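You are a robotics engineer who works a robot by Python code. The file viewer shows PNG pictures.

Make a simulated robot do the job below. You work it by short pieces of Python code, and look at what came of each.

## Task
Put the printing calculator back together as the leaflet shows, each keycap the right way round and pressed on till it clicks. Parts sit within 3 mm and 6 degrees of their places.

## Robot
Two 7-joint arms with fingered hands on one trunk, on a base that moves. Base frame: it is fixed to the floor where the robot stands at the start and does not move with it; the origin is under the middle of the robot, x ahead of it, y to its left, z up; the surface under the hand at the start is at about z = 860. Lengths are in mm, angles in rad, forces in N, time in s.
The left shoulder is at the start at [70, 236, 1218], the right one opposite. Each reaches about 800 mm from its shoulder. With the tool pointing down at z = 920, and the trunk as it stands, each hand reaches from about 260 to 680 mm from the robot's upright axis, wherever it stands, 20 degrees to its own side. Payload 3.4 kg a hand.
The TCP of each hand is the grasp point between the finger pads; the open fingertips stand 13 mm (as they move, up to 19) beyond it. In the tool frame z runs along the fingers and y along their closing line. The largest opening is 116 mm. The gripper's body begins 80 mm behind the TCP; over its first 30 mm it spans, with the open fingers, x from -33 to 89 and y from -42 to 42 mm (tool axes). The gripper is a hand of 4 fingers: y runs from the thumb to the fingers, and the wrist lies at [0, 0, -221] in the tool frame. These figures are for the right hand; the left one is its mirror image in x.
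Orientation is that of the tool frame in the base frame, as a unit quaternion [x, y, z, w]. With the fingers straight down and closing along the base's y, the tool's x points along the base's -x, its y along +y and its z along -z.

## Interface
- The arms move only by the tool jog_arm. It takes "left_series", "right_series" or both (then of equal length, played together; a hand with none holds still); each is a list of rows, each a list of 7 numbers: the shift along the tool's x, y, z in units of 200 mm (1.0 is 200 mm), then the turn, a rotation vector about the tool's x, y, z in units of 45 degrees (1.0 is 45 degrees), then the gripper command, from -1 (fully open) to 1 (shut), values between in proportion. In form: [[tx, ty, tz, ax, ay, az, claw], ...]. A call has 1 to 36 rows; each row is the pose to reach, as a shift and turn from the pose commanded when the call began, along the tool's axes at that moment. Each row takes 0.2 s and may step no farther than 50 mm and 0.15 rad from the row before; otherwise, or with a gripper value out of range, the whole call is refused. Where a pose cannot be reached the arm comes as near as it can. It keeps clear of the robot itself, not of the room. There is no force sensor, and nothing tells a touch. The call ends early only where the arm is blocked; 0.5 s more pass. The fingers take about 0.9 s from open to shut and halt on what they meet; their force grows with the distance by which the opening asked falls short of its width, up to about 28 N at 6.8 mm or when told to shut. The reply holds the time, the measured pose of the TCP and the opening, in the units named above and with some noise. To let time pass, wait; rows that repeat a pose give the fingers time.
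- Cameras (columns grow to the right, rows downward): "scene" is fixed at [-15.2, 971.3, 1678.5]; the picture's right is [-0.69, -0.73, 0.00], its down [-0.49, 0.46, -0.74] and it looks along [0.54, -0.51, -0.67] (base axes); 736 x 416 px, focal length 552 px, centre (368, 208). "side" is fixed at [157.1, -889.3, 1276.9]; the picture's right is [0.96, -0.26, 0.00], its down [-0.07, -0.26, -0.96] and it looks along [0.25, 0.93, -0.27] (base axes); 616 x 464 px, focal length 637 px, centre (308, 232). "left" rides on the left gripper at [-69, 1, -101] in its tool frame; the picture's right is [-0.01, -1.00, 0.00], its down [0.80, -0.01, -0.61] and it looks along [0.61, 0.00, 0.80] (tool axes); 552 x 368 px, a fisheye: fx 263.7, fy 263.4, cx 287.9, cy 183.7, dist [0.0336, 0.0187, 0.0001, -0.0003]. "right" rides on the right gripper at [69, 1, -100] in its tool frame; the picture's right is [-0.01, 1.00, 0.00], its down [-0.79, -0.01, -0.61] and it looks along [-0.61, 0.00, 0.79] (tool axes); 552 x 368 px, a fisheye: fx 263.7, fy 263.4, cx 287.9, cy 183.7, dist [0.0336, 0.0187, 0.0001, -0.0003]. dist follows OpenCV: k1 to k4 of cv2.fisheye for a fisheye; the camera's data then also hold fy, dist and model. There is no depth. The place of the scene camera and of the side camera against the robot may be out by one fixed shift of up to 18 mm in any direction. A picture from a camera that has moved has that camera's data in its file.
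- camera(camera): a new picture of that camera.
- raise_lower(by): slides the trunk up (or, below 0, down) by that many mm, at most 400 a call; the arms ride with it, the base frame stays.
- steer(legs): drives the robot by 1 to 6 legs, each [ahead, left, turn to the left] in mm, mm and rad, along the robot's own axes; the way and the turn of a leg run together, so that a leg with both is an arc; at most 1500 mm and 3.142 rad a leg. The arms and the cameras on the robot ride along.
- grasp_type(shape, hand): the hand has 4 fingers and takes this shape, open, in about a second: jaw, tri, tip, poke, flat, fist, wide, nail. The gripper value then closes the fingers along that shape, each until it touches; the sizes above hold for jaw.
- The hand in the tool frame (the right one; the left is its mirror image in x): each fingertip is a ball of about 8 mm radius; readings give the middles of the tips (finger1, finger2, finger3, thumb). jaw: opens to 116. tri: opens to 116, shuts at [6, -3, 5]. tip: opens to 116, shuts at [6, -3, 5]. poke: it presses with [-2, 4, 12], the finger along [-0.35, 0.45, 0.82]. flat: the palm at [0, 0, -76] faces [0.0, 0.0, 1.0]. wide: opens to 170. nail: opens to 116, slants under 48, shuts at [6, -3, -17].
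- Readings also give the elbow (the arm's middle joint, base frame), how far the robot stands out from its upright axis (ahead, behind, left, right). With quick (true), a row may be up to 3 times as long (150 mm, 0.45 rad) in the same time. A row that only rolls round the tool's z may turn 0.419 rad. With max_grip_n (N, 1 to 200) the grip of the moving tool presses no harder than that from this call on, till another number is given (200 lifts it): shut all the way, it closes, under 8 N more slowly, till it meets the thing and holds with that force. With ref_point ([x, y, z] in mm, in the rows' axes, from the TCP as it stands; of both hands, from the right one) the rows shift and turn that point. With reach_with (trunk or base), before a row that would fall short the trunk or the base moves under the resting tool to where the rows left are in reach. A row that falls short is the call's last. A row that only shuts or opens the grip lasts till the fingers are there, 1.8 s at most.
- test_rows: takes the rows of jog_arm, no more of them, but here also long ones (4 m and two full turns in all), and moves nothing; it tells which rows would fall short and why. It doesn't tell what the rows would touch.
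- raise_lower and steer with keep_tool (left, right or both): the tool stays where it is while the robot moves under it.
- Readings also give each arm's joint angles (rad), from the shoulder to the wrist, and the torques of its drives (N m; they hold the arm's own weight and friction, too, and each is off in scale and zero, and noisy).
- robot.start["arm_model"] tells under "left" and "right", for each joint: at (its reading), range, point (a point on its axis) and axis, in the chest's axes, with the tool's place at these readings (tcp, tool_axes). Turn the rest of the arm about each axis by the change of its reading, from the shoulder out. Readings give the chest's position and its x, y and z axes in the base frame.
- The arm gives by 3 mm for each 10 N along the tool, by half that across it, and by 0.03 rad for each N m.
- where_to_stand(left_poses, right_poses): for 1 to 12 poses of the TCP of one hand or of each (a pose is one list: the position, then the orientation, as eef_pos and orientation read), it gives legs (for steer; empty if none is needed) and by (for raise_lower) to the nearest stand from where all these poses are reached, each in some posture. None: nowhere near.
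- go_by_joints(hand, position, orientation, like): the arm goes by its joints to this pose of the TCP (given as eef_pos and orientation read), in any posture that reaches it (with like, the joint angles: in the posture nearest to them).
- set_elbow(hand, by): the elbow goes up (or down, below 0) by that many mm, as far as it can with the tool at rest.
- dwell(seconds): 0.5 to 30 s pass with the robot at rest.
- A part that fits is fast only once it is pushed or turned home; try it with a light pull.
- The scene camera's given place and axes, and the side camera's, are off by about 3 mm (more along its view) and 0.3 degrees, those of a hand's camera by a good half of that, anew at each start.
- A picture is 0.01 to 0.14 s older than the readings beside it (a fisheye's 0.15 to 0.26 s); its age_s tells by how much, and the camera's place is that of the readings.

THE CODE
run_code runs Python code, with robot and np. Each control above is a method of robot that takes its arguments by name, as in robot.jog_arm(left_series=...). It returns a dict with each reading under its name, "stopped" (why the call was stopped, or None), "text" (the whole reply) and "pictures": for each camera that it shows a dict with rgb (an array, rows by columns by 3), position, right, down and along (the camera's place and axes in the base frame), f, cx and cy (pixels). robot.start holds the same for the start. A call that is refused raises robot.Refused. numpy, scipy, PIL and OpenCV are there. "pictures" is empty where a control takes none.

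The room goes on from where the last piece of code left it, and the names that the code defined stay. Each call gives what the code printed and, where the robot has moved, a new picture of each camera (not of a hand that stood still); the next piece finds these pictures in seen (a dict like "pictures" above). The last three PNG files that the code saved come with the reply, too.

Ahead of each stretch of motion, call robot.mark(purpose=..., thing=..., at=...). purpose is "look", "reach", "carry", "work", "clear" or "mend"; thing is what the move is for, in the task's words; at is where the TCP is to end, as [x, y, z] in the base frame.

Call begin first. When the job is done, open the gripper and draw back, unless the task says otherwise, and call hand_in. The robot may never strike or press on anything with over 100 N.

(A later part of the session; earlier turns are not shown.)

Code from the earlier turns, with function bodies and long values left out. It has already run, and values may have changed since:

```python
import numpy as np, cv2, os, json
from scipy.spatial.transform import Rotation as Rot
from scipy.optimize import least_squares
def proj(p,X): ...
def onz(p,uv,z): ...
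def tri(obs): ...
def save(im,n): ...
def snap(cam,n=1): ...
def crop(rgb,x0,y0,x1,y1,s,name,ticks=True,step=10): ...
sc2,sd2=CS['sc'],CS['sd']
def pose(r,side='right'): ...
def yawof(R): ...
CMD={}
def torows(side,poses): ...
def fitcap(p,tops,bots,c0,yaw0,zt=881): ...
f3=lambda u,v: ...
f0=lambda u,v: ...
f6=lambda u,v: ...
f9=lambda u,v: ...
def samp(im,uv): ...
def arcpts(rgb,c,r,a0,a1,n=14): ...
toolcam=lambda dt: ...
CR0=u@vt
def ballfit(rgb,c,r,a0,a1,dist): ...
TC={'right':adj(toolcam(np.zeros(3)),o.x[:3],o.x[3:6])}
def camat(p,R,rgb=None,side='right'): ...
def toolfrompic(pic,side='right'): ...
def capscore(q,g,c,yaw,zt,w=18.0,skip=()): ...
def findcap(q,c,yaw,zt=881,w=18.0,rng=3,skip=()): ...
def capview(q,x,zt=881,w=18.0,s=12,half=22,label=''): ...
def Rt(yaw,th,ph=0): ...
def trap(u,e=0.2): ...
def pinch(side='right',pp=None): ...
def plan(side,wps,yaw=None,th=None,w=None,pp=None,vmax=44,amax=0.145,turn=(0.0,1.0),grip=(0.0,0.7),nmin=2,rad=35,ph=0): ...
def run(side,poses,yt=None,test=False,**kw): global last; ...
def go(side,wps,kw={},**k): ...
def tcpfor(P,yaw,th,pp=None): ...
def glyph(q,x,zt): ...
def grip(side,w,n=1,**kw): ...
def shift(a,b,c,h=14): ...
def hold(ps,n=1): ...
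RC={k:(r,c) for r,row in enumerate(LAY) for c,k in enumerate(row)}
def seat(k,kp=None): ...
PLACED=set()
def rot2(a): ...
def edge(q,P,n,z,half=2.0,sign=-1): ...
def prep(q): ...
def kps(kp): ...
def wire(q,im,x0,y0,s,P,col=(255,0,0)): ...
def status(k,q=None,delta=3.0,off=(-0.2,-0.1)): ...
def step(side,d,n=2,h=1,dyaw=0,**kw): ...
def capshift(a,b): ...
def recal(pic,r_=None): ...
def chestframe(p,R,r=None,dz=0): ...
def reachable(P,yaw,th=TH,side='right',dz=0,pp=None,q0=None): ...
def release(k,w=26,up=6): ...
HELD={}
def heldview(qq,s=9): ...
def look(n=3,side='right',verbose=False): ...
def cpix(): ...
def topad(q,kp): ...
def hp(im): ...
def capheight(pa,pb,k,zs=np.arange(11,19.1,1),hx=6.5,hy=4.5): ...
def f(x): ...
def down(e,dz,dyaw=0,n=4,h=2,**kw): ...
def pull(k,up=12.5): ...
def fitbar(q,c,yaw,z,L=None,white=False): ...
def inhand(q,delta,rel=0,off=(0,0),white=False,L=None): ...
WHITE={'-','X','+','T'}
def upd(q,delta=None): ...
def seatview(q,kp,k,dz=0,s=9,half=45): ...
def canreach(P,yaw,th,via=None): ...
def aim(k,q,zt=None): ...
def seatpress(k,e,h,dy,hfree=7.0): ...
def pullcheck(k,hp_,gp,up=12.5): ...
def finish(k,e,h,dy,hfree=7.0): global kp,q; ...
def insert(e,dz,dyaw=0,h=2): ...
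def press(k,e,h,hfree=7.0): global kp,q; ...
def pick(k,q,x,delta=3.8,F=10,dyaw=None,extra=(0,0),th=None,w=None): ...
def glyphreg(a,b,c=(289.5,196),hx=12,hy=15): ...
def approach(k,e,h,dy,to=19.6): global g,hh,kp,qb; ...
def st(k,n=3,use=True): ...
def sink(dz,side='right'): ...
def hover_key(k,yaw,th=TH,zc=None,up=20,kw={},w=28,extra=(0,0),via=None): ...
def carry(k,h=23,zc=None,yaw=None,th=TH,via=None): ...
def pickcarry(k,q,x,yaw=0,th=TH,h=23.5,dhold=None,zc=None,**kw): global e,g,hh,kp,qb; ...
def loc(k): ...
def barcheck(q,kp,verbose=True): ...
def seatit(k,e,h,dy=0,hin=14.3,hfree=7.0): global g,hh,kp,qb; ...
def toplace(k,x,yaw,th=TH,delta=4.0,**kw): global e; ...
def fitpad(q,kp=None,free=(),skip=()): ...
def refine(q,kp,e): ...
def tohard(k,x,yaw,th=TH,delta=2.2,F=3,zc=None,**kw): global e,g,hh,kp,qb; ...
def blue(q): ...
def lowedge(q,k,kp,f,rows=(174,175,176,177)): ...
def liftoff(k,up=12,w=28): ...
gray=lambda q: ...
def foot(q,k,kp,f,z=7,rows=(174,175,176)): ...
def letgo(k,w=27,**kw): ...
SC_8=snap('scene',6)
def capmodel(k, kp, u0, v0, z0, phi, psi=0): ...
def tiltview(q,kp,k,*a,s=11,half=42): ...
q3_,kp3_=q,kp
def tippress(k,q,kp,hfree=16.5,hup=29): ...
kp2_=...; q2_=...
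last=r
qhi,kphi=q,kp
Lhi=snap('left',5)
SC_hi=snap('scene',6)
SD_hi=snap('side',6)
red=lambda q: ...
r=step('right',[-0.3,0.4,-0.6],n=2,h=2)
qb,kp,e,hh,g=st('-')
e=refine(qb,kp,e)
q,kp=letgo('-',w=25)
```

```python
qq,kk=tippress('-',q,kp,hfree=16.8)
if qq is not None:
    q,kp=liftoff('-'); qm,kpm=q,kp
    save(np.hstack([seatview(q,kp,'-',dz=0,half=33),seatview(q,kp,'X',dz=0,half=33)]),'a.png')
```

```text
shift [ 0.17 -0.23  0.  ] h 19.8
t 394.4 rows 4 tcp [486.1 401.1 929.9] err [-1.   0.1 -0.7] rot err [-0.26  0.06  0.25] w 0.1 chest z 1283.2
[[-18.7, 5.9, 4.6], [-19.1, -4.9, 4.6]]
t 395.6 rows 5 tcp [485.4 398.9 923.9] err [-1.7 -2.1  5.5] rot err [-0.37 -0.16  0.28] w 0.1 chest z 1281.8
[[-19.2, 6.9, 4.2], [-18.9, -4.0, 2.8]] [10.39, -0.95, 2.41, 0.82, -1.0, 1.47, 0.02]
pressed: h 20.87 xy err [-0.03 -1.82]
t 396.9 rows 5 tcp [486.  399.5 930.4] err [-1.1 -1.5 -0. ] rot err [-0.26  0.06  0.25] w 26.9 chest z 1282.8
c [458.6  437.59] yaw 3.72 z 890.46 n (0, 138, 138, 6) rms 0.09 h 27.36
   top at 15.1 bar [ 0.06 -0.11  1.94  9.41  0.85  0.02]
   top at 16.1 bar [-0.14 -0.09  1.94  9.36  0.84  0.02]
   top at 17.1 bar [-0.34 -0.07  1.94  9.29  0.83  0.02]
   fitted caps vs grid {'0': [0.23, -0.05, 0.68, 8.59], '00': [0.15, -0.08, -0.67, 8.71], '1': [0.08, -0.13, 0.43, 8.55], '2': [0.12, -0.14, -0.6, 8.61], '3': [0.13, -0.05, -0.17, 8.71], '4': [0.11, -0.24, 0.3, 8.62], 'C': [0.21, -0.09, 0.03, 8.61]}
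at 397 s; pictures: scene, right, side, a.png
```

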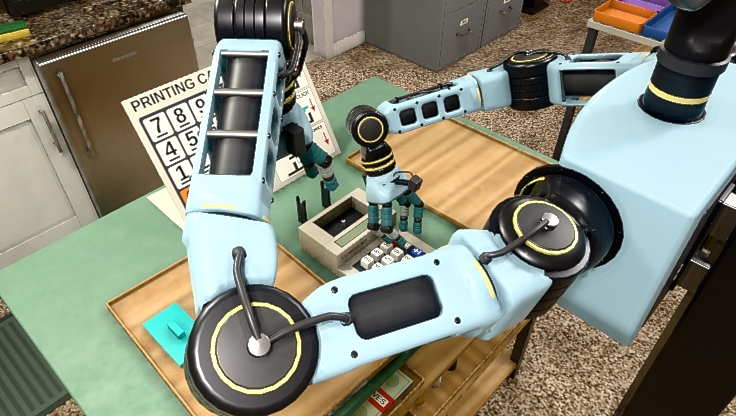

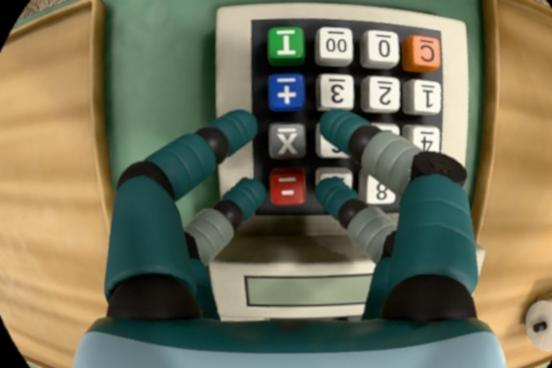

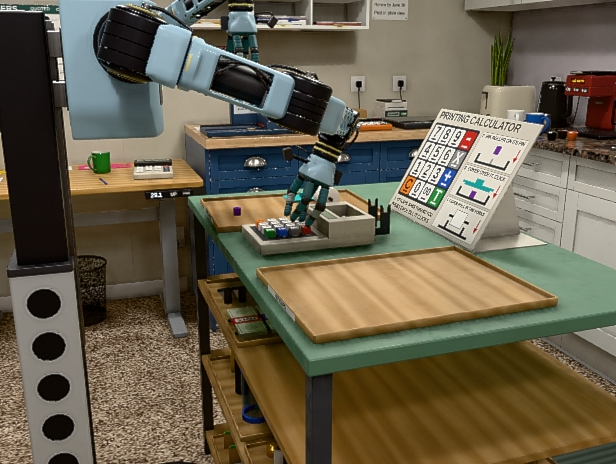

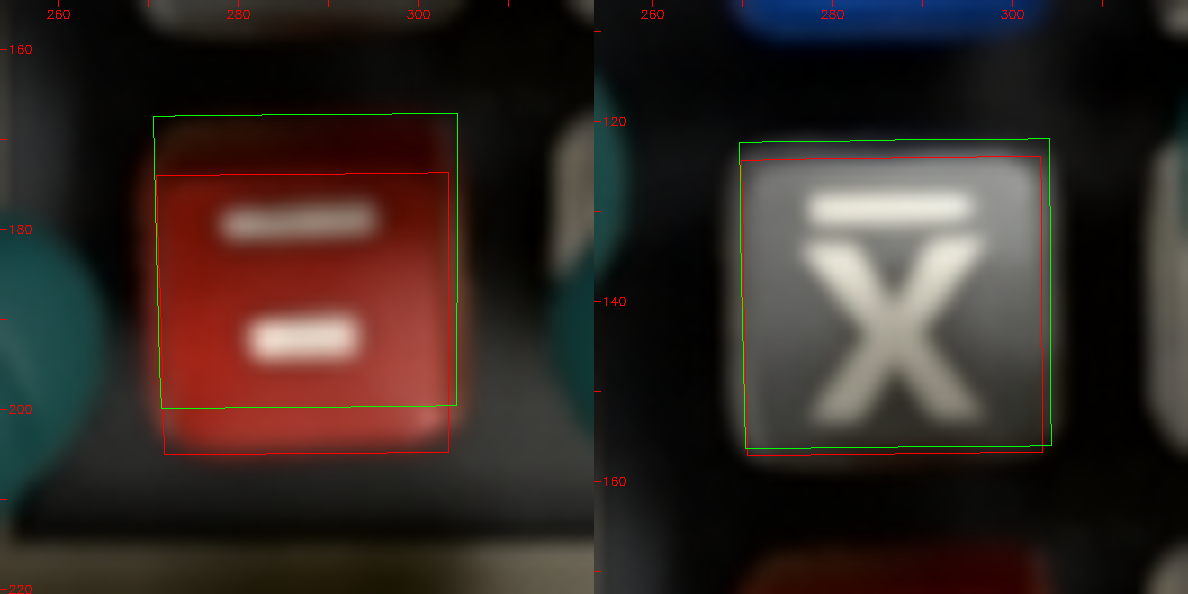

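```python
pics=[k for k,v in globals().items() if isinstance(v,dict) and 'rgb' in v and 'tcp' in v]
print([(k,globals()[k]['tcp'].round(0).tolist(),round(yawof(globals()[k]['R']))) for k in pics])
save(np.hstack([seatview(qq,kk,'-',dz=0,half=33),seatview(qq,kk,'-',dz=-3.5,half=33)]),'a.png')
for nm,qx,kx in(('pressed',qq,kk),('released',qm,kpm)):
    print(nm,red(qx)[162:184,280:294].mean(1).round()); 
    for z in (0,-3.5): print('   foot wanted at dz',z,proj(qx,[*(seat('-',kx)+rot2(kx['yaw'])@[-10,0]),kx['z']+z]).round(1))
```

```text
[('q4', [590.0, 156.0, 888.0], -78), ('q', [486.0, 400.0, 930.0], 4), ('q2', [520.0, 168.0, 935.0], -5), ('q3', [588.0, 155.0, 918.0], -78), ('q5', [590.0, 156.0, 888.0], -78), ('q6', [590.0, 156.0, 887.0], -78), ('q7', [592.0, 156.0, 918.0], -78), ('q8', [482.0, 454.0, 930.0], 3), ('qq', [486.0, 399.0, 924.0], 4), ('q9', [485.0, 426.0, 923.0], 3), ('q10', [485.0, 425.0, 917.0], 3), ('q11', [484.0, 426.0, 913.0], 3), ('q12', [484.0, 426.0, 911.0], 3), ('q13', [485.0, 425.0, 917.0], 3), ('q14', [484.0, 425.0, 921.0], 3), ('r0', [474.0, -32.0, 1139.0], 0), ('r1', [556.0, 360.0, 1140.0], 3), ('qs', [484.0, 425.0, 921.0], 3), ('qa', [430.0, 204.0, 911.0], -175), ('qb', [486.0, 401.0, 922.0], 4), ('pb', [485.0, 399.0, 931.0], 3), ('qp', [479.0, 480.0, 908.0], 2), ('qlast', [505.0, 243.0, 903.0], -41), ('pp_', [484.0, 426.0, 930.0], 3), ('qc', [456.0, 425.0, 922.0], 3), ('qd', [459.0, 424.0, 916.0], 3), ('qn', [431.0, 394.0, 922.0], 5), ('qrest', [431.0, 395.0, 923.0], 4), ('qplus', [432.0, 397.0, 930.0], 5), ('pa', [445.0, 465.0, 929.0], -87), ('q2_', [445.0, 465.0, 929.0], -87), ('q3_', [459.0, 468.0, 931.0], -87), ('p1', [444.0, 467.0, 930.0], -87), ('p2', [459.0, 468.0, 931.0], -87), ('qhi', [445.0, 465.0, 999.0], -87), ('qm', [486.0, 400.0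, 930.0], 4)]
pressed [  3.   3.   3.   6.  13.  25.  39.  50.  56.  58.  60.  60.  60.  60.  57.  51.  41.  30.  17.   5.  -4. -10.]
   foot wanted at dz 0 [[286.3 168.5]]
   foot wanted at dz -3.5 [[286.4 167.6]]
released [  3.   2.   3.   5.  10.  19.  29.  35.  38.  41.  46.  57.  70.  77.  75.  67.  60.  58.  62.  72.  87. 101.]
   foot wanted at dz 0 [[287.4 167.5]]
   foot wanted at dz -3.5 [[287.5 166.6]]
at 397 s; pictures: a.png
```

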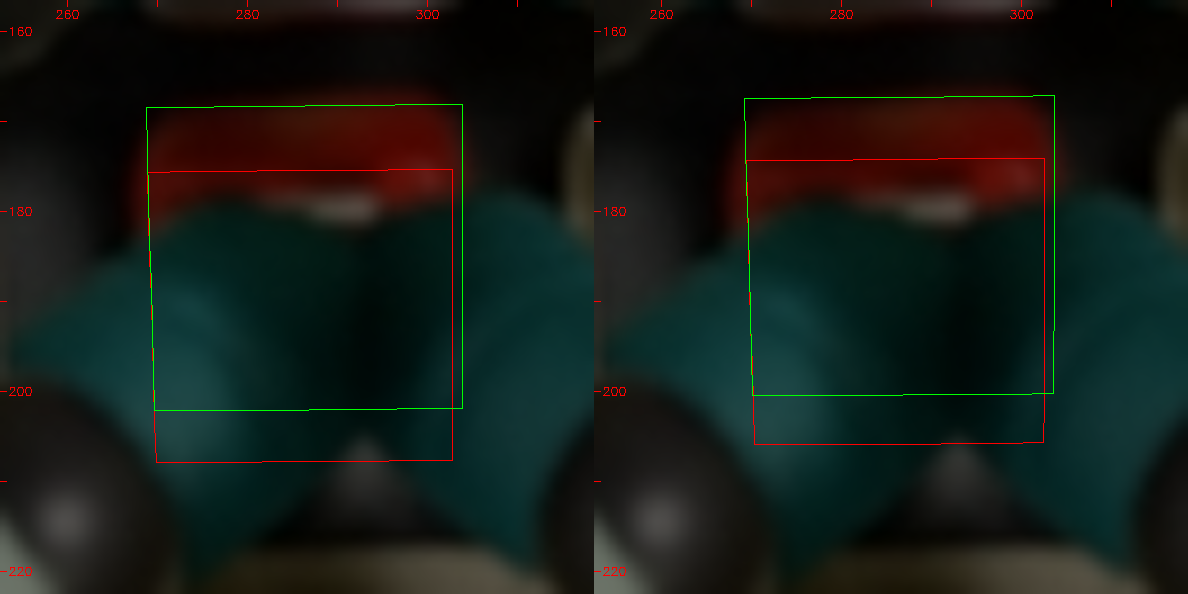

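```python
import collections
res=collections.defaultdict(list)
for nm in ['q8','qb','qm','qplus','qrest','q2_','q3_','qn','qq']:
    qx=globals()[nm]
    try: kx=fitpad(qx)
    except Exception as ex: print(nm,ex); continue
    px=topad(qx,kx)
    for k in RC:
        try:
            with np.errstate(all='ignore'): b=fitbar(px,loc(k),0,15.1,white=k in WHITE)
        except Exception: continue
        d=b[:2]-loc(k)
        if b[5]<0.05 and abs(b[3]-9.05)<0.65 and np.abs(d).max()<.7 and abs(b[2])<5: res[k].append((nm,*d.round(2),round(b[2],2)))
for k in RC:
    v=res[k]
    if v: a=np.array([x[1:] for x in v]); print(k.ljust(3),len(v),a.mean(0).round(2),'yaws',a[:,2].round(1).tolist())
```

```text
8   1 [0.07 0.08 0.61] yaws [0.6]
9   4 [ 0.13 -0.15  0.09] yaws [-0.1, -1.0, -0.8, 2.2]
-   1 [ 0.06 -0.11  1.94] yaws [1.9]
4   4 [ 0.09 -0.19  0.85] yaws [0.4, 0.3, 1.5, 1.2]
5   4 [ 0.07 -0.13 -0.27] yaws [0.1, 0.1, -0.4, -0.9]
6   2 [ 0.06  0.05 -0.03] yaws [-0.1, 0.0]
X   5 [0.07 0.01 0.48] yaws [0.3, 0.6, 1.0, -0.1, 0.6]
1   5 [ 0.12 -0.11  0.15] yaws [-0.0, -0.3, 0.4, 0.3, 0.4]
2   4 [ 0.12 -0.06 -0.24] yaws [0.1, -0.6, 0.0, -0.5]
3   6 [ 0.14 -0.   -0.16] yaws [-0.2, -0.2, -0.2, -0.0, -0.3, -0.2]
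+   6 [ 0.17 -0.01  0.68] yaws [0.5, 0.6, 0.4, 1.2, 1.0, 0.3]
C   7 [ 0.18 -0.1  -0.15] yaws [0.1, -0.1, 0.0, -0.2, -0.4, -0.3, -0.2]
0   6 [ 0.21 -0.05  0.24] yaws [0.3, -0.0, 0.7, 0.5, -0.2, 0.2]
00  4 [ 0.2  -0.01 -0.14] yaws [-0.3, 0.2, -0.7, 0.3]
at 397 s; pictures: none, as the robot has not moved
```

```python
PLACED.add('-')
print(TC,CR0,CMD['left'])
print({k:v for k,v in Lhi.items() if k not in('rgb','last')})
print({k:v for k,v in sc2.items() if k!='rgb'},{k:v for k,v in SC_hi.items() if k!='rgb'})
```

```text
{'right': {'position': array([ 67.1508271 ,   0.14691013, -98.19864742]), 'right': array([-0.00974059,  0.99995223,  0.00080679]), 'down': array([-0.79205139, -0.00722292, -0.61041168]), 'along': array([-0.6103767 , -0.00658479,  0.79208392]), 'f': 263.7, 'cx': 287.9, 'cy': 183.7, 'fy': 263.4, 'dist': array([ 0.0336,  0.0187,  0.0001, -0.0003]), 'model': 'fisheye', 'age_s': 0.168, 'rgb': array([[[ 0.6,  0.8,  1. ],
        [ 0.8,  0.4,  0.4],
        [ 0.2,  0. ,  0.2],
        ...,
        [ 0.2,  0. ,  0. ],
        [ 0.4,  0.2,  0.2],
        [ 0.2,  0.2,  0. ]],

       [[ 0.2,  0. ,  0.4],
        [ 0.8,  0.6,  0.6],
        [ 0.4,  0. ,  0. ],
        ...,
        [ 0. ,  0. ,  0. ],
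        [ 0. ,  0.2,  0. ],
        [ 0. ,  0. ,  0. ]],

       [[ 0.4,  0. ,  0.6],
        [ 0.2,  0.2,  0.2],
        [ 0.2,  0.2,  0.2],
        ...,
        [ 5.6,  4.6,  0.4],
        [ 0.2,  0. ,  0. ],
        [ 0.2,  0.4,  0.2]],

       ...,

       [[ 0. ,  0. ,  0.4],
        [ 0.4,  0.2,  0.4],
        [ 0.2,  0. ,  0.4],
        ...,
        [29. , 27.4, 23. ],
        [ 0.4,  0. ,  0. ],
        [ 0. ,  0. ,  0. ]],

       [[ 0.2,  0. ,  0.4],
        [ 0. ,  0. ,  0.2],
        [ 0.2,  0. ,  0.4],
        ...,
        [ 0.8,  0.4,  0. ],
        [ 0. ,  0. ,  0. ],
        [ 0.2,  0.2,  0. ]],

       [[ 0.4,  0.2,  0.6],
        [ 0.4,  0. ,  0.6],
        [ 0.4,  0.4,  0.4],
        ...,
        [ 0. ,  0. ,  0. ],
        [ 0. ,  0. ,  0. ],
        [ 0.6,  0.2,  0. ]]], shape=(368, 552, 3), dtype=float32)}} [[-0.00960978  0.99995382  0.0001018 ]
 [-0.79424515 -0.00757102 -0.60755026]
 [-0.60752143 -0.00591928  0.79428123]] {'p': array([ 421.5,  696.3, 1229.8]), 'R': array([[-0.99884667, -0.04797427, -0.00195087],
       [-0.04797027,  0.99884667, -0.00204682],
       [ 0.00204682, -0.00195087, -0.999996  ]]), 'yaw': np.float64(2.7497839548625937), 'c': -1.0, 'th': 0.0}
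{'position': array([ 490.3,  700.7, 1328.3]), 'right': array([ 0.059 , -0.9982,  0.0001]), 'down': array([-0.7913, -0.0467,  0.6097]), 'along': array([-0.6086, -0.036 , -0.7926]), 'f': 263.7, 'cx': 287.9, 'cy': 183.7, 'fy': 263.4, 'dist': array([ 0.0336,  0.0187,  0.0001, -0.0003]), 'model': 'fisheye', 'age_s': 0.247}
{'position': array([ -21.21422684,  966.2828263 , 1672.77827672]), 'right': array([-0.68530609, -0.72828066,  0.00164663]), 'down': array([-0.48669757,  0.45629348, -0.7449812 ]), 'along': array([ 0.5418073 , -0.51130933, -0.66712541]), 'f': 551.8, 'cx': 368.0, 'cy': 208.0, 'age_s': 0.042} {'position': array([ -15.2,  971.3, 1678.5]), 'right': array([-0.6855, -0.7281,  0.    ]), 'down': array([-0.4871,  0.4586, -0.7433]), 'along': array([ 0.5412, -0.5095, -0.669 ]), 'f': 551.8, 'cx': 368.0, 'cy': 208.0, 'age_s': 0.021}
at 397 s; pictures: none, as the robot has not moved
```

```python
def cal(p,ref):
    q=dict(ref); q['rgb']=p['rgb']; return q
sc=cal(snap('scene',8),sc2); sd=cal(snap('side',8),sd2); Lq=snap('left',6)
print(Lq['position'],pose(last,'left')[0])
save(np.hstack([crop(Lq['rgb'],267,42,307,82,14,None),crop(sd['rgb'],222,196,252,226,18,None)[:,:][np.minimum(np.arange(560),539)]]),'a.png')
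save(crop(sd['rgb'],440,120,550,250,8,None),'b.png')
save(crop(cal(SC_8,sc2)['rgb'],125,280,235,380,9,None),'c.png')
```

```text
[ 491.5  701.  1330.3] [ 421.6  696.8 1229.1]
at 397 s; pictures: a.png, b.png, c.png
```

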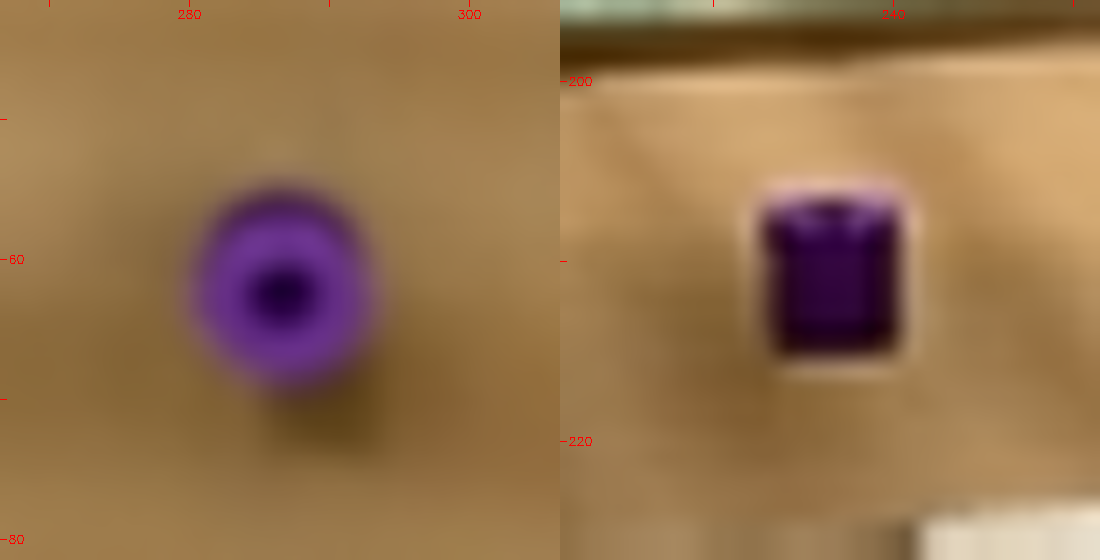

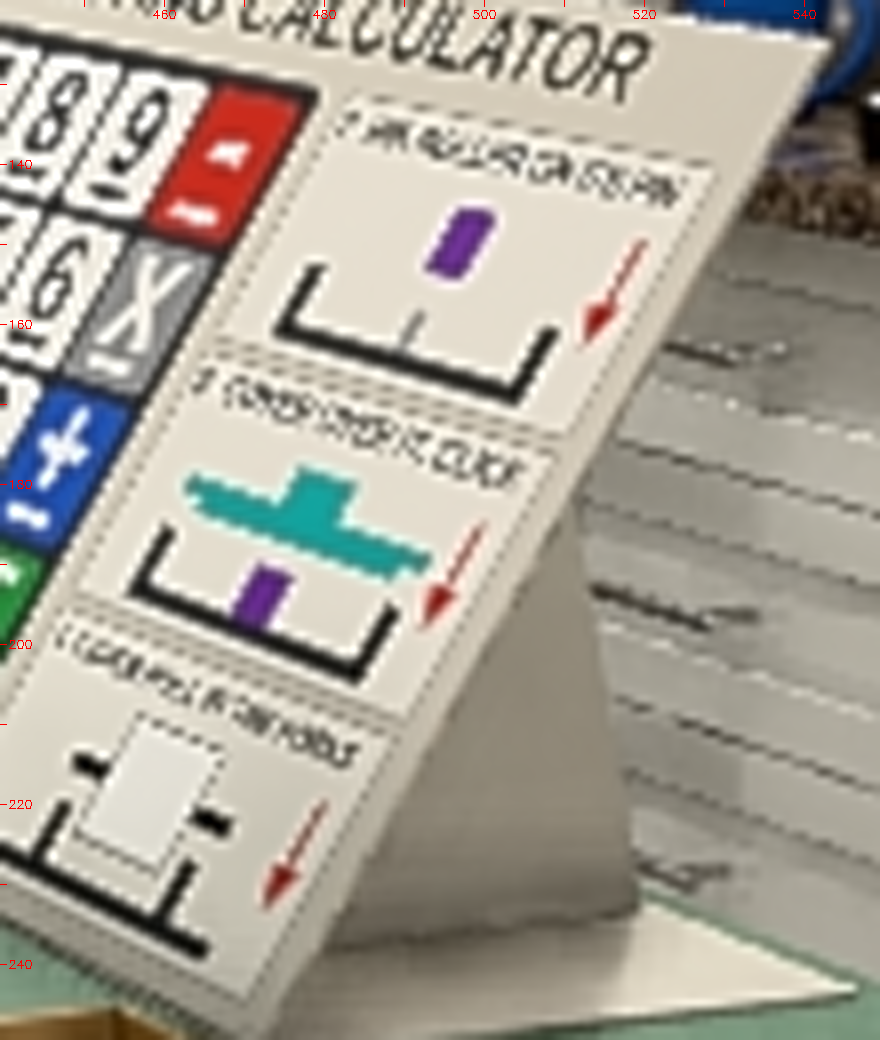

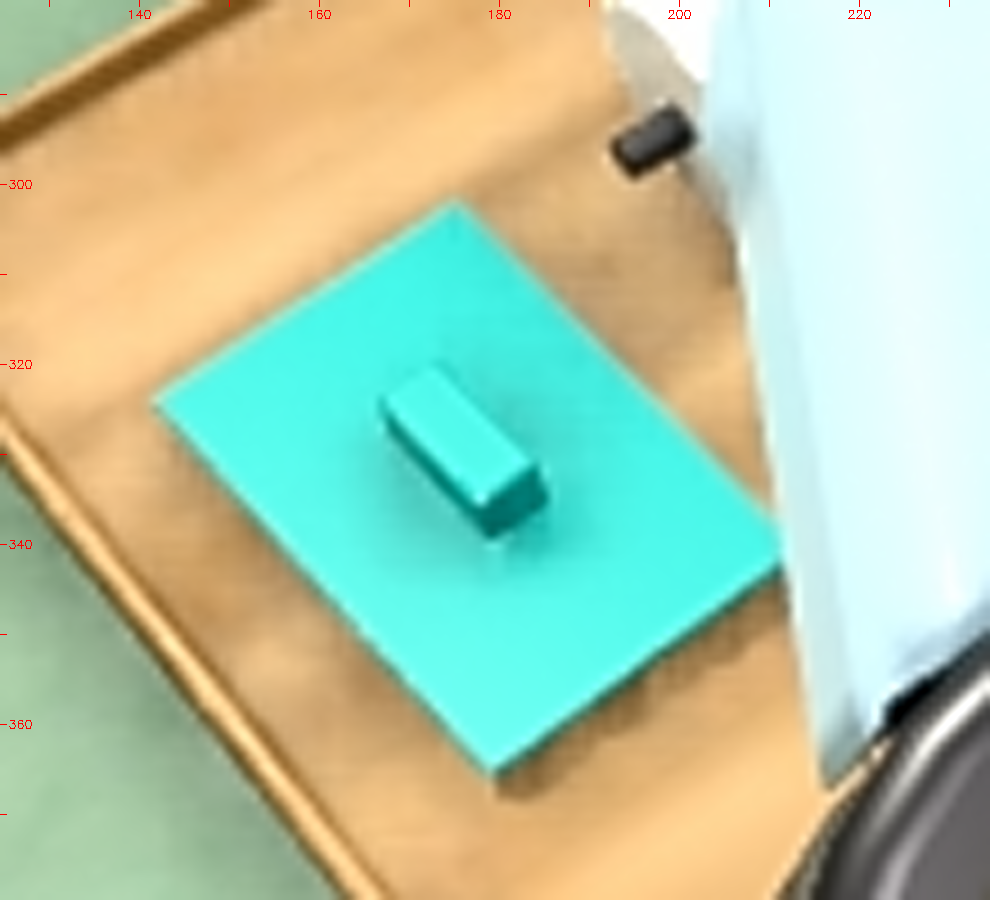

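```python
X,res_=tri([(Lq,(286.7,62.4)),(sd,(236.6,207.3))]); print('roller top',X.round(1),res_)
for z in (882,885,888): print(z,onz(Lq,(286.7,62.4),z).round(1),proj(sd,[X[0],X[1],z]).round(1))
print('foot front',proj(sd,[X[0]-1.5,X[1]-10,864.5]).round(1))
save(np.hstack([crop(q2_['rgb'],470,100,552,300,5,None),crop(q3_['rgb'],460,100,542,300,5,None),crop(qhi['rgb'],440,80,522,280,5,None)]),'a.png')
save(crop(SC_hi['rgb'],285,170,405,280,9,None),'b.png')
save(crop(SD_hi['rgb'],290,180,400,255,10,None),'c.png')
```

```text
roller top [400.5 697.5 886.9] [array([-0.3,  1.3]), array([0.8, 0.1])]
882 [[401.7 697.1 882. ]] [[237.5 209.3]]
885 [[402.3 697.1 885. ]] [[237.5 208.1]]
888 [[402.9 697.1 888. ]] [[237.4 207. ]]
foot front [[237.8 216.8]]
at 397 s; pictures: a.png, b.png, c.png
```

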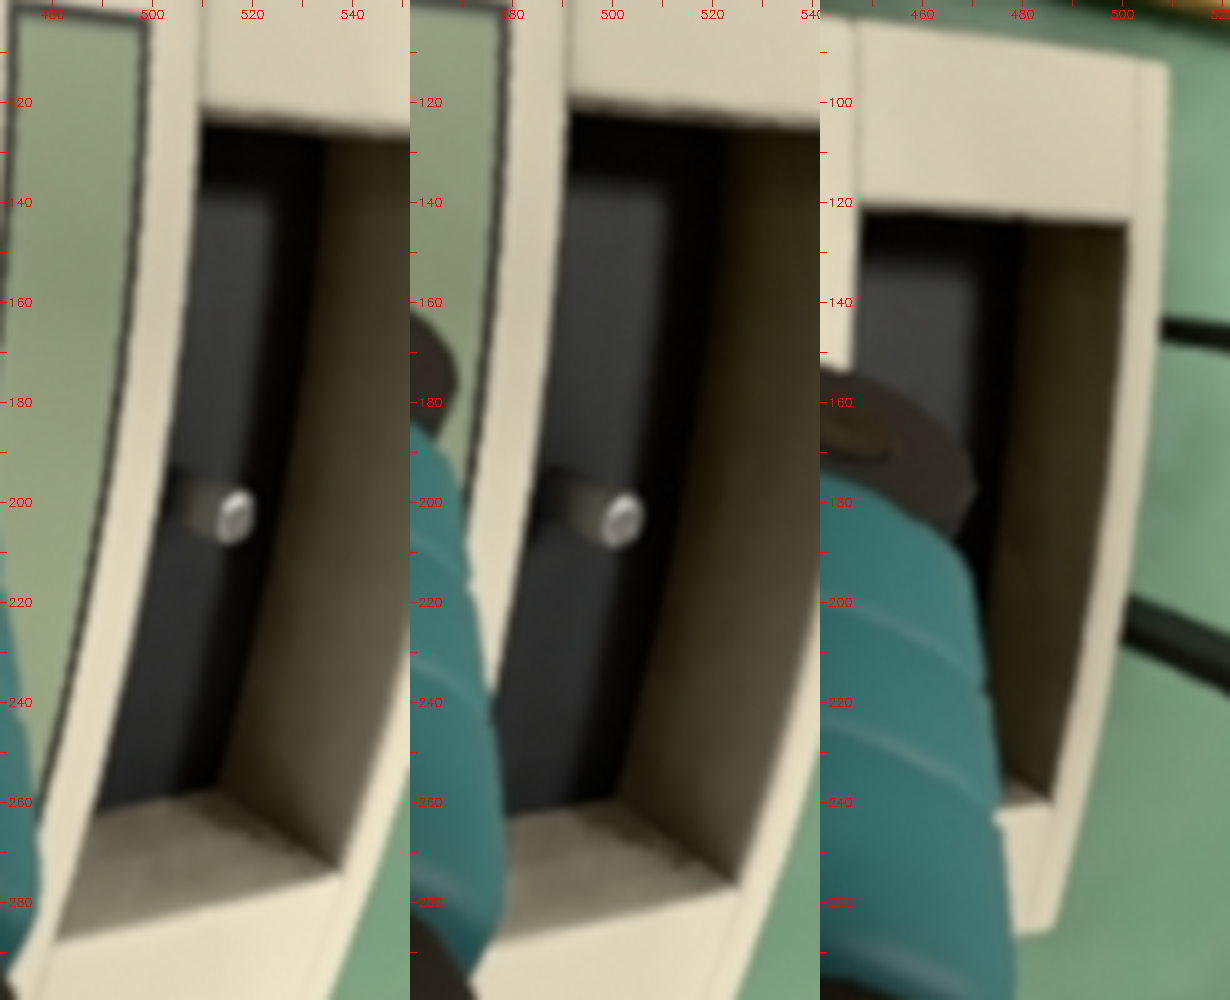

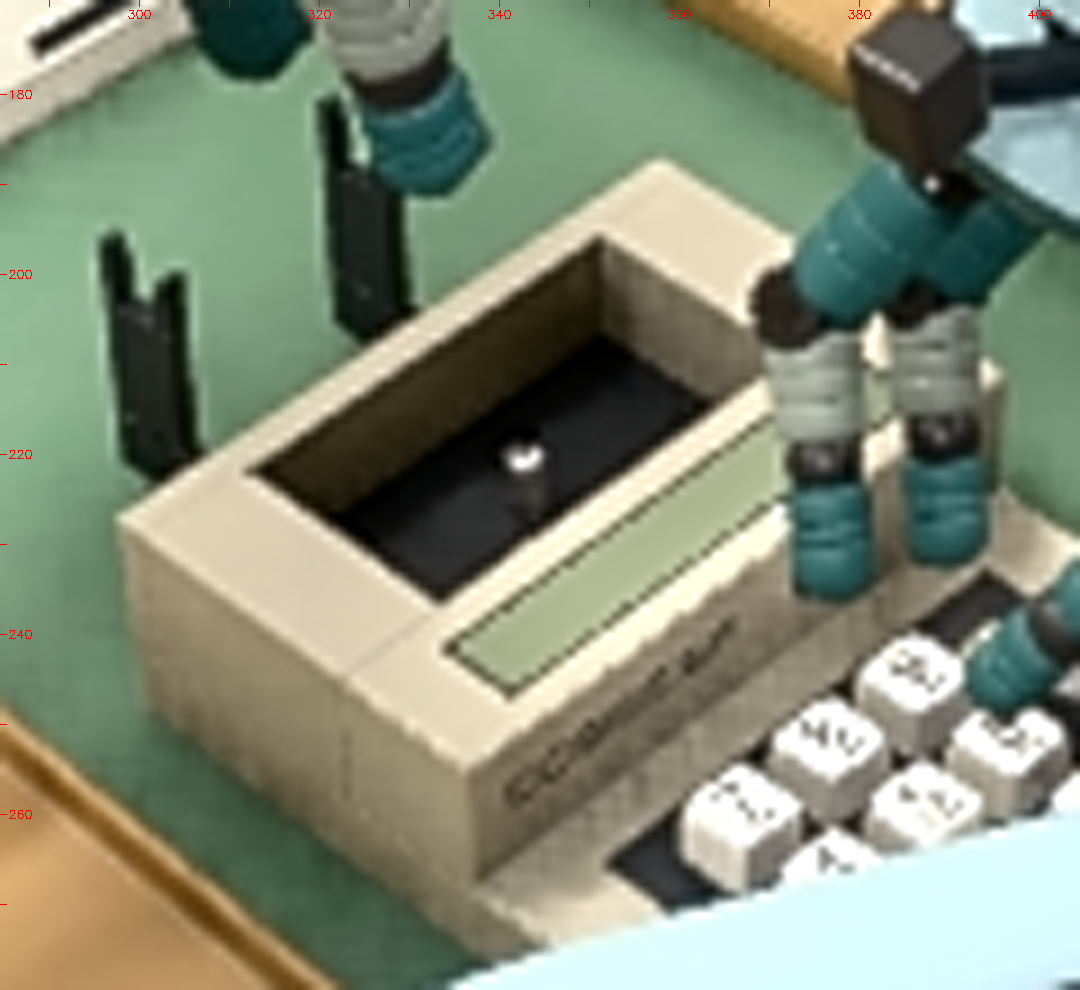

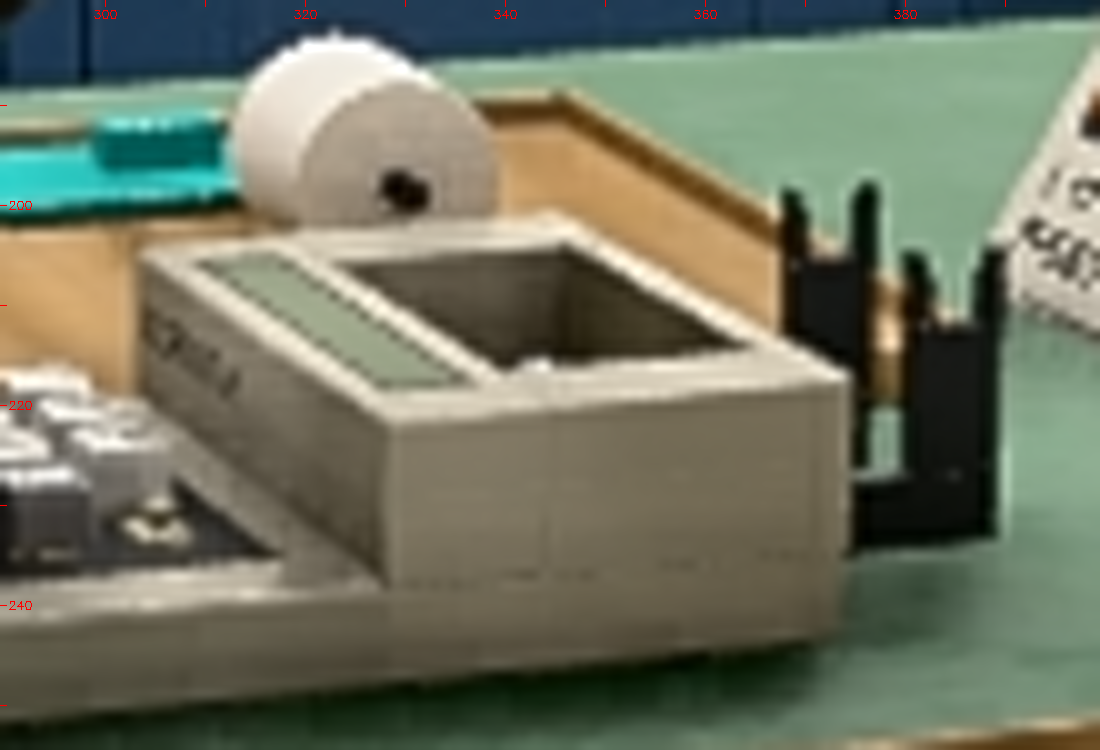

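```python
KP0=dict(c=np.array([458.6,437.5]),yaw=3.68,z=890.6)
w1,w2,w3=topad(q2_,kp2_),topad(q3_,kp3_),topad(qhi,kphi)
S1,S2=topad(sc2,KP0),topad(sd2,KP0)
obs=dict(pin=[(w1,(516.6,202.8)),(w2,(502.2,203.3)),(S1,(342.6,220.3)),(S2,(343.3,216.3))],
 RR=[(w1,(538,274.6)),(w2,(525.2,277.2)),(w3,(486,240.4)),(S1,(351.3,195.8)),(S2,(364,214))],
 FR=[(w1,(480,288.3)),(S2,(339,217))],
 FL=[(w1,(509.6,122)),(w2,(491.4,119.6)),(w3,(448,121.4)),(S1,(333.4,236.6)),(S2,(323,206))],
 RL=[(w3,(501.4,123.6)),(S1,(311.5,221.8)),(S2,(346,204))],
 floor=[(w1,(513,257.4)),(w2,(500,259)),(S1,(351.5,206.6))],
 fLr=[(S1,(297,195.3)),(S2,(376.3,197.5))],fLf=[(S1,(304,199.8)),(S2,(368.6,198.3))],fLs=[(S1,(300.6,203.3)),(S2,(372.5,205.5))],
 fRr=[(S1,(321,180.3)),(S2,(389,204))],fRs=[(S1,(325,188)),(S2,(385,212))])
def tobase(P,kp=KP0): P=np.array(P,float); return np.r_[kp['c']+rot2(kp['yaw'])@P[:2],kp['z']+P[2]]
def triw(obs):
    X=tri(obs)[0]; f=lambda X:np.concatenate([proj(p,X)[0]-np.array(uv) for p,uv in obs]); o=least_squares(f,X); return o.x,f(o.x).round(1)
WP={}
for k,v in obs.items():
    X,r_=triw(v); WP[k]=X; print(k,X.round(1),tobase(X).round(1),r_)
```

```text
pin [145.5   0.4  19.6] [603.8 447.2 910.2] [ 0.3  0.1  0.   0.3 -0.2  1.1 -0.2  0.1]
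RR [174.1 -53.7  34.8] [635.8 395.1 925.4] [ 0.3  0.2  0.6  0.5 -0.9 -0.4 -0.4  0.8  0.3  0.4]
FR [113.6 -54.   34. ] [575.5 390.9 924.6] [-0. -0.  0. -0.]
FL [115.6  54.3  32.9] [570.5 499.1 923.5] [ 0.7  0.2  0.3  0.3 -0.8 -0.4 -0.   1.1 -0.4  0.6]
RL [175.2  55.7  34.8] [629.9 504.4 925.4] [ 0.4  0.2  0.2  1.  -0.  -0.2]
floor [173.5 -53.4   4.7] [635.1 395.3 895.3] [-0.2 -0.1  0.5  0.4 -0.2  1. ]
fLr [243.3  31.9  50.7] [699.3 485.  941.3] [ 0.1  0.3  0.2 -0.2]
fLf [222.9  31.2  50.3] [679.1 482.9 940.9] [ 0.1  0.2  0.2 -0.2]
fLs [234.5  31.4  32.8] [690.6 483.8 923.4] [ 0.3  0.6  0.6 -0.6]
fRr [243.6 -35.5  49.8] [704.  417.7 940.4] [ 0.1  0.3  0.3 -0.3]
fRs [234.  -37.   32.6] [694.5 415.6 923.2] [ 0.2  0.6  0.4 -0.5]
at 397 s; pictures: none, as the robot has not moved
```

```python
PPL=np.array([19,0,4.2])
def pinchL(pp=None): return pinch('left',PPL if pp is None else pp)
def run2(pl,ytl,pr,ytr,test=False,**kw):
    global last
    n=max(len(pl),len(pr)); pl=hold(pl,n-len(pl)); pr=hold(pr,n-len(pr))
    a=dict(left_series=torows('left',pl),right_series=torows('right',pr))
    if test: return robot.test_rows(**a)['text'][:400]
    r=robot.jog_arm(**a,**kw); last=r
    if r['stopped'] or 'short' in r['text']: print('!!',r['stopped'],r['text'][-400:])
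    for side,ps,yt in(('left',pl,ytl),('right',pr,ytr)):
        c=CMD[side]; c['p'],c['R'],c['c']=np.array(ps[-1][0],float),ps[-1][1],ps[-1][2]; c['yaw'],c['th']=yt
        p,R=pose(r,side); print(side,'t %.1f'%r['time_s'],p,'err',(p-c['p']).round(1),np.degrees(Rot.from_matrix(R@c['R'].T).as_rotvec()).round(2),'w',r[side+'_width'])
    return r
ROL=np.array([400.5,697.3,886.5])
for yw in(-20,-35,-50):
    pl,ytl=plan('left',[ROL+[0,0,75],ROL+[0,0,27]],yaw=yw,th=-40,w=34,pp=PPL,turn=(0.1,1.0),vmax=40)
    print(yw,len(pl),run('left',pl,ytl,test=True),reachable(ROL-[0,0,5],yw,-40,side='left',pp=PPL),reachable(ROL+[0,0,65],yw,-40,side='left',pp=PPL))
print(reachable([604,447,912],3.7,-40,side='left',pp=PPL))
p0=pinch()
pr,ytr=plan('right',[p0+[0,-4,55],[590,185,1090]],yaw=85,th=0,w=116,turn=(0.15,1.0),grip=(0.25,0.9),vmax=40)
print(len(pr),run('right',pr,ytr,test=True))
```

```text
-20 11 left hand would fall short: row 6, 7, 8, 9, 10, 11 (row 6: joint 4 at its end (1 is at the shoulder); short by 18.0 mm and 0.052 rad; another posture of the arm reaches the last pose; with reach_with the robot looks for a place from which the rows are in reach) (array([ 1.69,  1.83, -2.57,  2.29, -2.85,  0.35, -0.79]), np.float64(0.0), 292) (array([ 1.62,  2.05, -2.27,  2.47, -2.31,  0.52, -1.3 ]), np.float64(0.0), 245)
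-35 11 left hand would fall short: row 6, 7 (row 6: joint 4 at its end (1 is at the shoulder); short by 8.0 mm and 0.017 rad; another posture of the arm reaches the last pose; with reach_with the robot looks for a place from which the rows are in reach) (array([ 1.35,  1.76, -2.22,  2.2 , -2.03,  0.18, -1.7 ]), np.float64(0.0), 315) (array([ 1.48,  1.99, -2.1 ,  2.37, -1.74,  0.46, -1.96]), np.float64(0.0), 272)
-50 11 every row is in reach (array([ 1.4 ,  1.72, -2.2 ,  2.09, -1.15,  0.34, -2.73]), np.float64(0.0), 340) (array([ 1.58,  1.94, -2.12,  2.25, -1.34,  0.62, -2.5 ]), np.float64(0.0), 301)
(array([ 1.16,  0.47, -1.69,  1.74, -2.71,  1.26, -0.01]), np.float64(0.0), 417)
14 every row is in reach
at 397 s; pictures: scene, side
```

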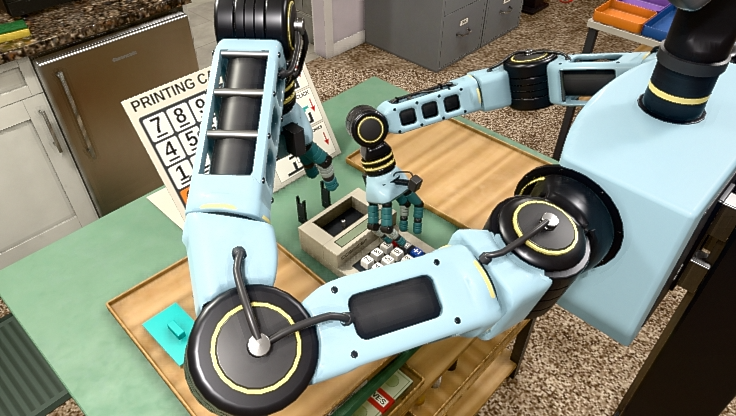

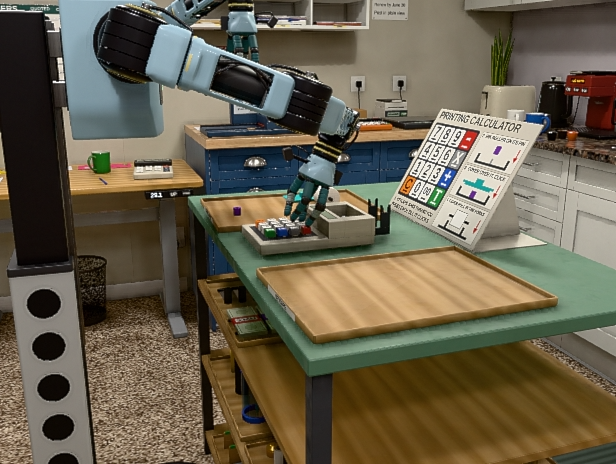

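```python
print([np.round(j['range'],2).tolist() for j in robot.start['arm_model']['left']['joints']] if 'joints' in robot.start['arm_model']['left'] else robot.start['arm_model']['left'].keys())
PIN=tobase([145.2,0.2,19.6]); print(PIN)
def chain(side,legs,pp):
    sv=dict(CMD[side]); out=[]
    for wps,kw in legs:
        ps,yt=plan(side,wps,pp=pp,**kw); out+=ps; CMD[side].update(p=ps[-1][0],R=ps[-1][1],c=ps[-1][2],yaw=yt[0],th=yt[1])
    CMD[side].update(sv); return out
for yw,th in((-20,-40),(-30,-40),(-30,-36)):
    ps=chain('left',[([ROL+[30,14,110],ROL+[0,0,27]],dict(yaw=yw,th=th,w=34,turn=(0.25,1.0),vmax=40,rad=60)),([ROL-[0,0,5]],dict(nmin=1)),([ROL+[0,0,50],[PIN[0]-30,PIN[1]+30,965],PIN+[0,0,38]],dict(yaw=3.7,turn=(0.25,.95))),([PIN+[0,0,0]],dict(nmin=1))],PPL)
    print(yw,th,len(ps),run('left',ps,None,test=True)[:300])
```

```text
dict_keys(['at', 'range', 'point', 'axis', 'slides', 'tcp', 'tool_axes'])
[603.48777293 447.01909949 910.2       ]
-20 -40 25 left hand would fall short: row 24, 25 (row 24: the arm would meet the other arm; short by 8.0 mm and 0.017 rad; the last pose is in reach with the trunk moved by -300.0 mm; with reach_with the robot looks for a place from which the rows are in reach)
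-30 -40 25 left hand would fall short: row 24, 25 (row 24: the arm would meet the other arm; short by 8.0 mm and 0.017 rad; the last pose is in reach with the trunk moved by -300.0 mm; with reach_with the robot looks for a place from which the rows are in reach)
-30 -36 25 left hand would fall short: row 23, 24, 25 (row 23: the arm would meet the other arm; short by 9.0 mm and 0.035 rad; the last pose is in reach with the trunk moved by -300.0 mm; with reach_with the robot looks for a place from which the rows are in reach)
at 397 s; pictures: scene, side
```

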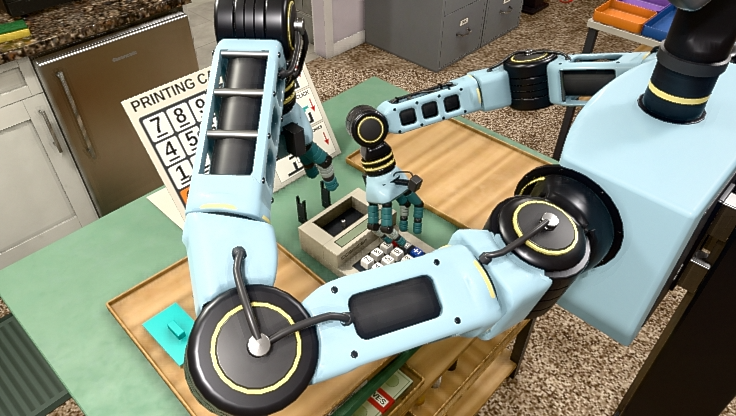

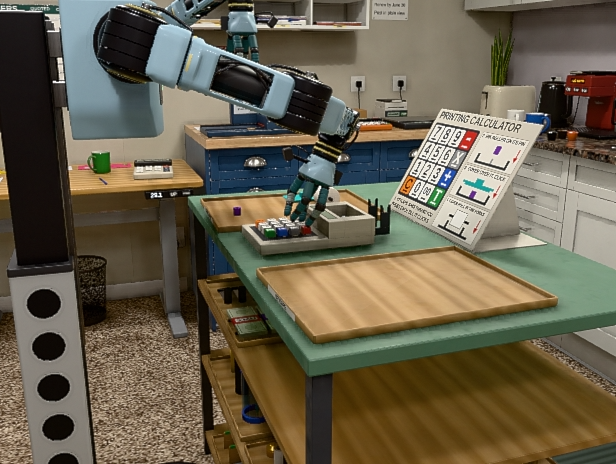

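```python
pl,ytl=plan('left',[ROL+[30,14,110],ROL+[0,0,27]],yaw=-25,th=-40,w=34,pp=PPL,turn=(0.25,1.0),vmax=36,rad=60)
print(len(pl),len(pr)); t=run2(pl,ytl,pr,ytr,test=True); print(t[:200])
if 'every row is in reach' in t:
    robot.mark(purpose='reach',thing='ink roller',at=[round(float(v),1) for v in ROL-[0,0,5]-Rt(-25,-40)@PPL])
    r=run2(pl,ytl,pr,ytr,max_grip_n=10)
    r=sink(9,'left'); print(r['left_joint angles'],r['left_fingertips'])
    La=snap('left',4); Ra=look(6)
    save(crop(La['rgb'],230,120,350,240,8,None),'a.png'); save(crop(Ra['rgb'],170,150,410,320,5,None),'b.png')
```

```text
12 14
every row is in reach
left fingertips at the last pose, as now bent (base frame): [[454.0, 743.0, 937.0], [428.0, 756.0, 913.0], [372.0, 636.0, 913.0], [398.0, 624.0, 937.0]]
right fingertips at the l
left t 401.1 [408.5 689.4 928.3] err [-2.7 -2.9 -0.6] [0.22 0.07 0.12] w 34.2
right t 401.1 [ 589.3  165.8 1095.2] err [ 1.  -0.3  1. ] [-0.24  0.09  0.22] w 114.2
t 402.1 rows 5 tcp [410.1 690.4 920.9] err [-1.1 -1.9  1. ] rot err [0.22 0.07 0.12] w 34.2 chest z 1282.5
[1.225, 1.824, -2.082, 2.344, -2.7, 0.286, -0.902] [[-19.2, 24.0, 4.5], [19.2, 25.7, 4.3], [18.3, -24.1, 4.6], [-18.6, -24.8, 5.8]]
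at 402 s; pictures: scene, right, left, side, a.png, b.png
```

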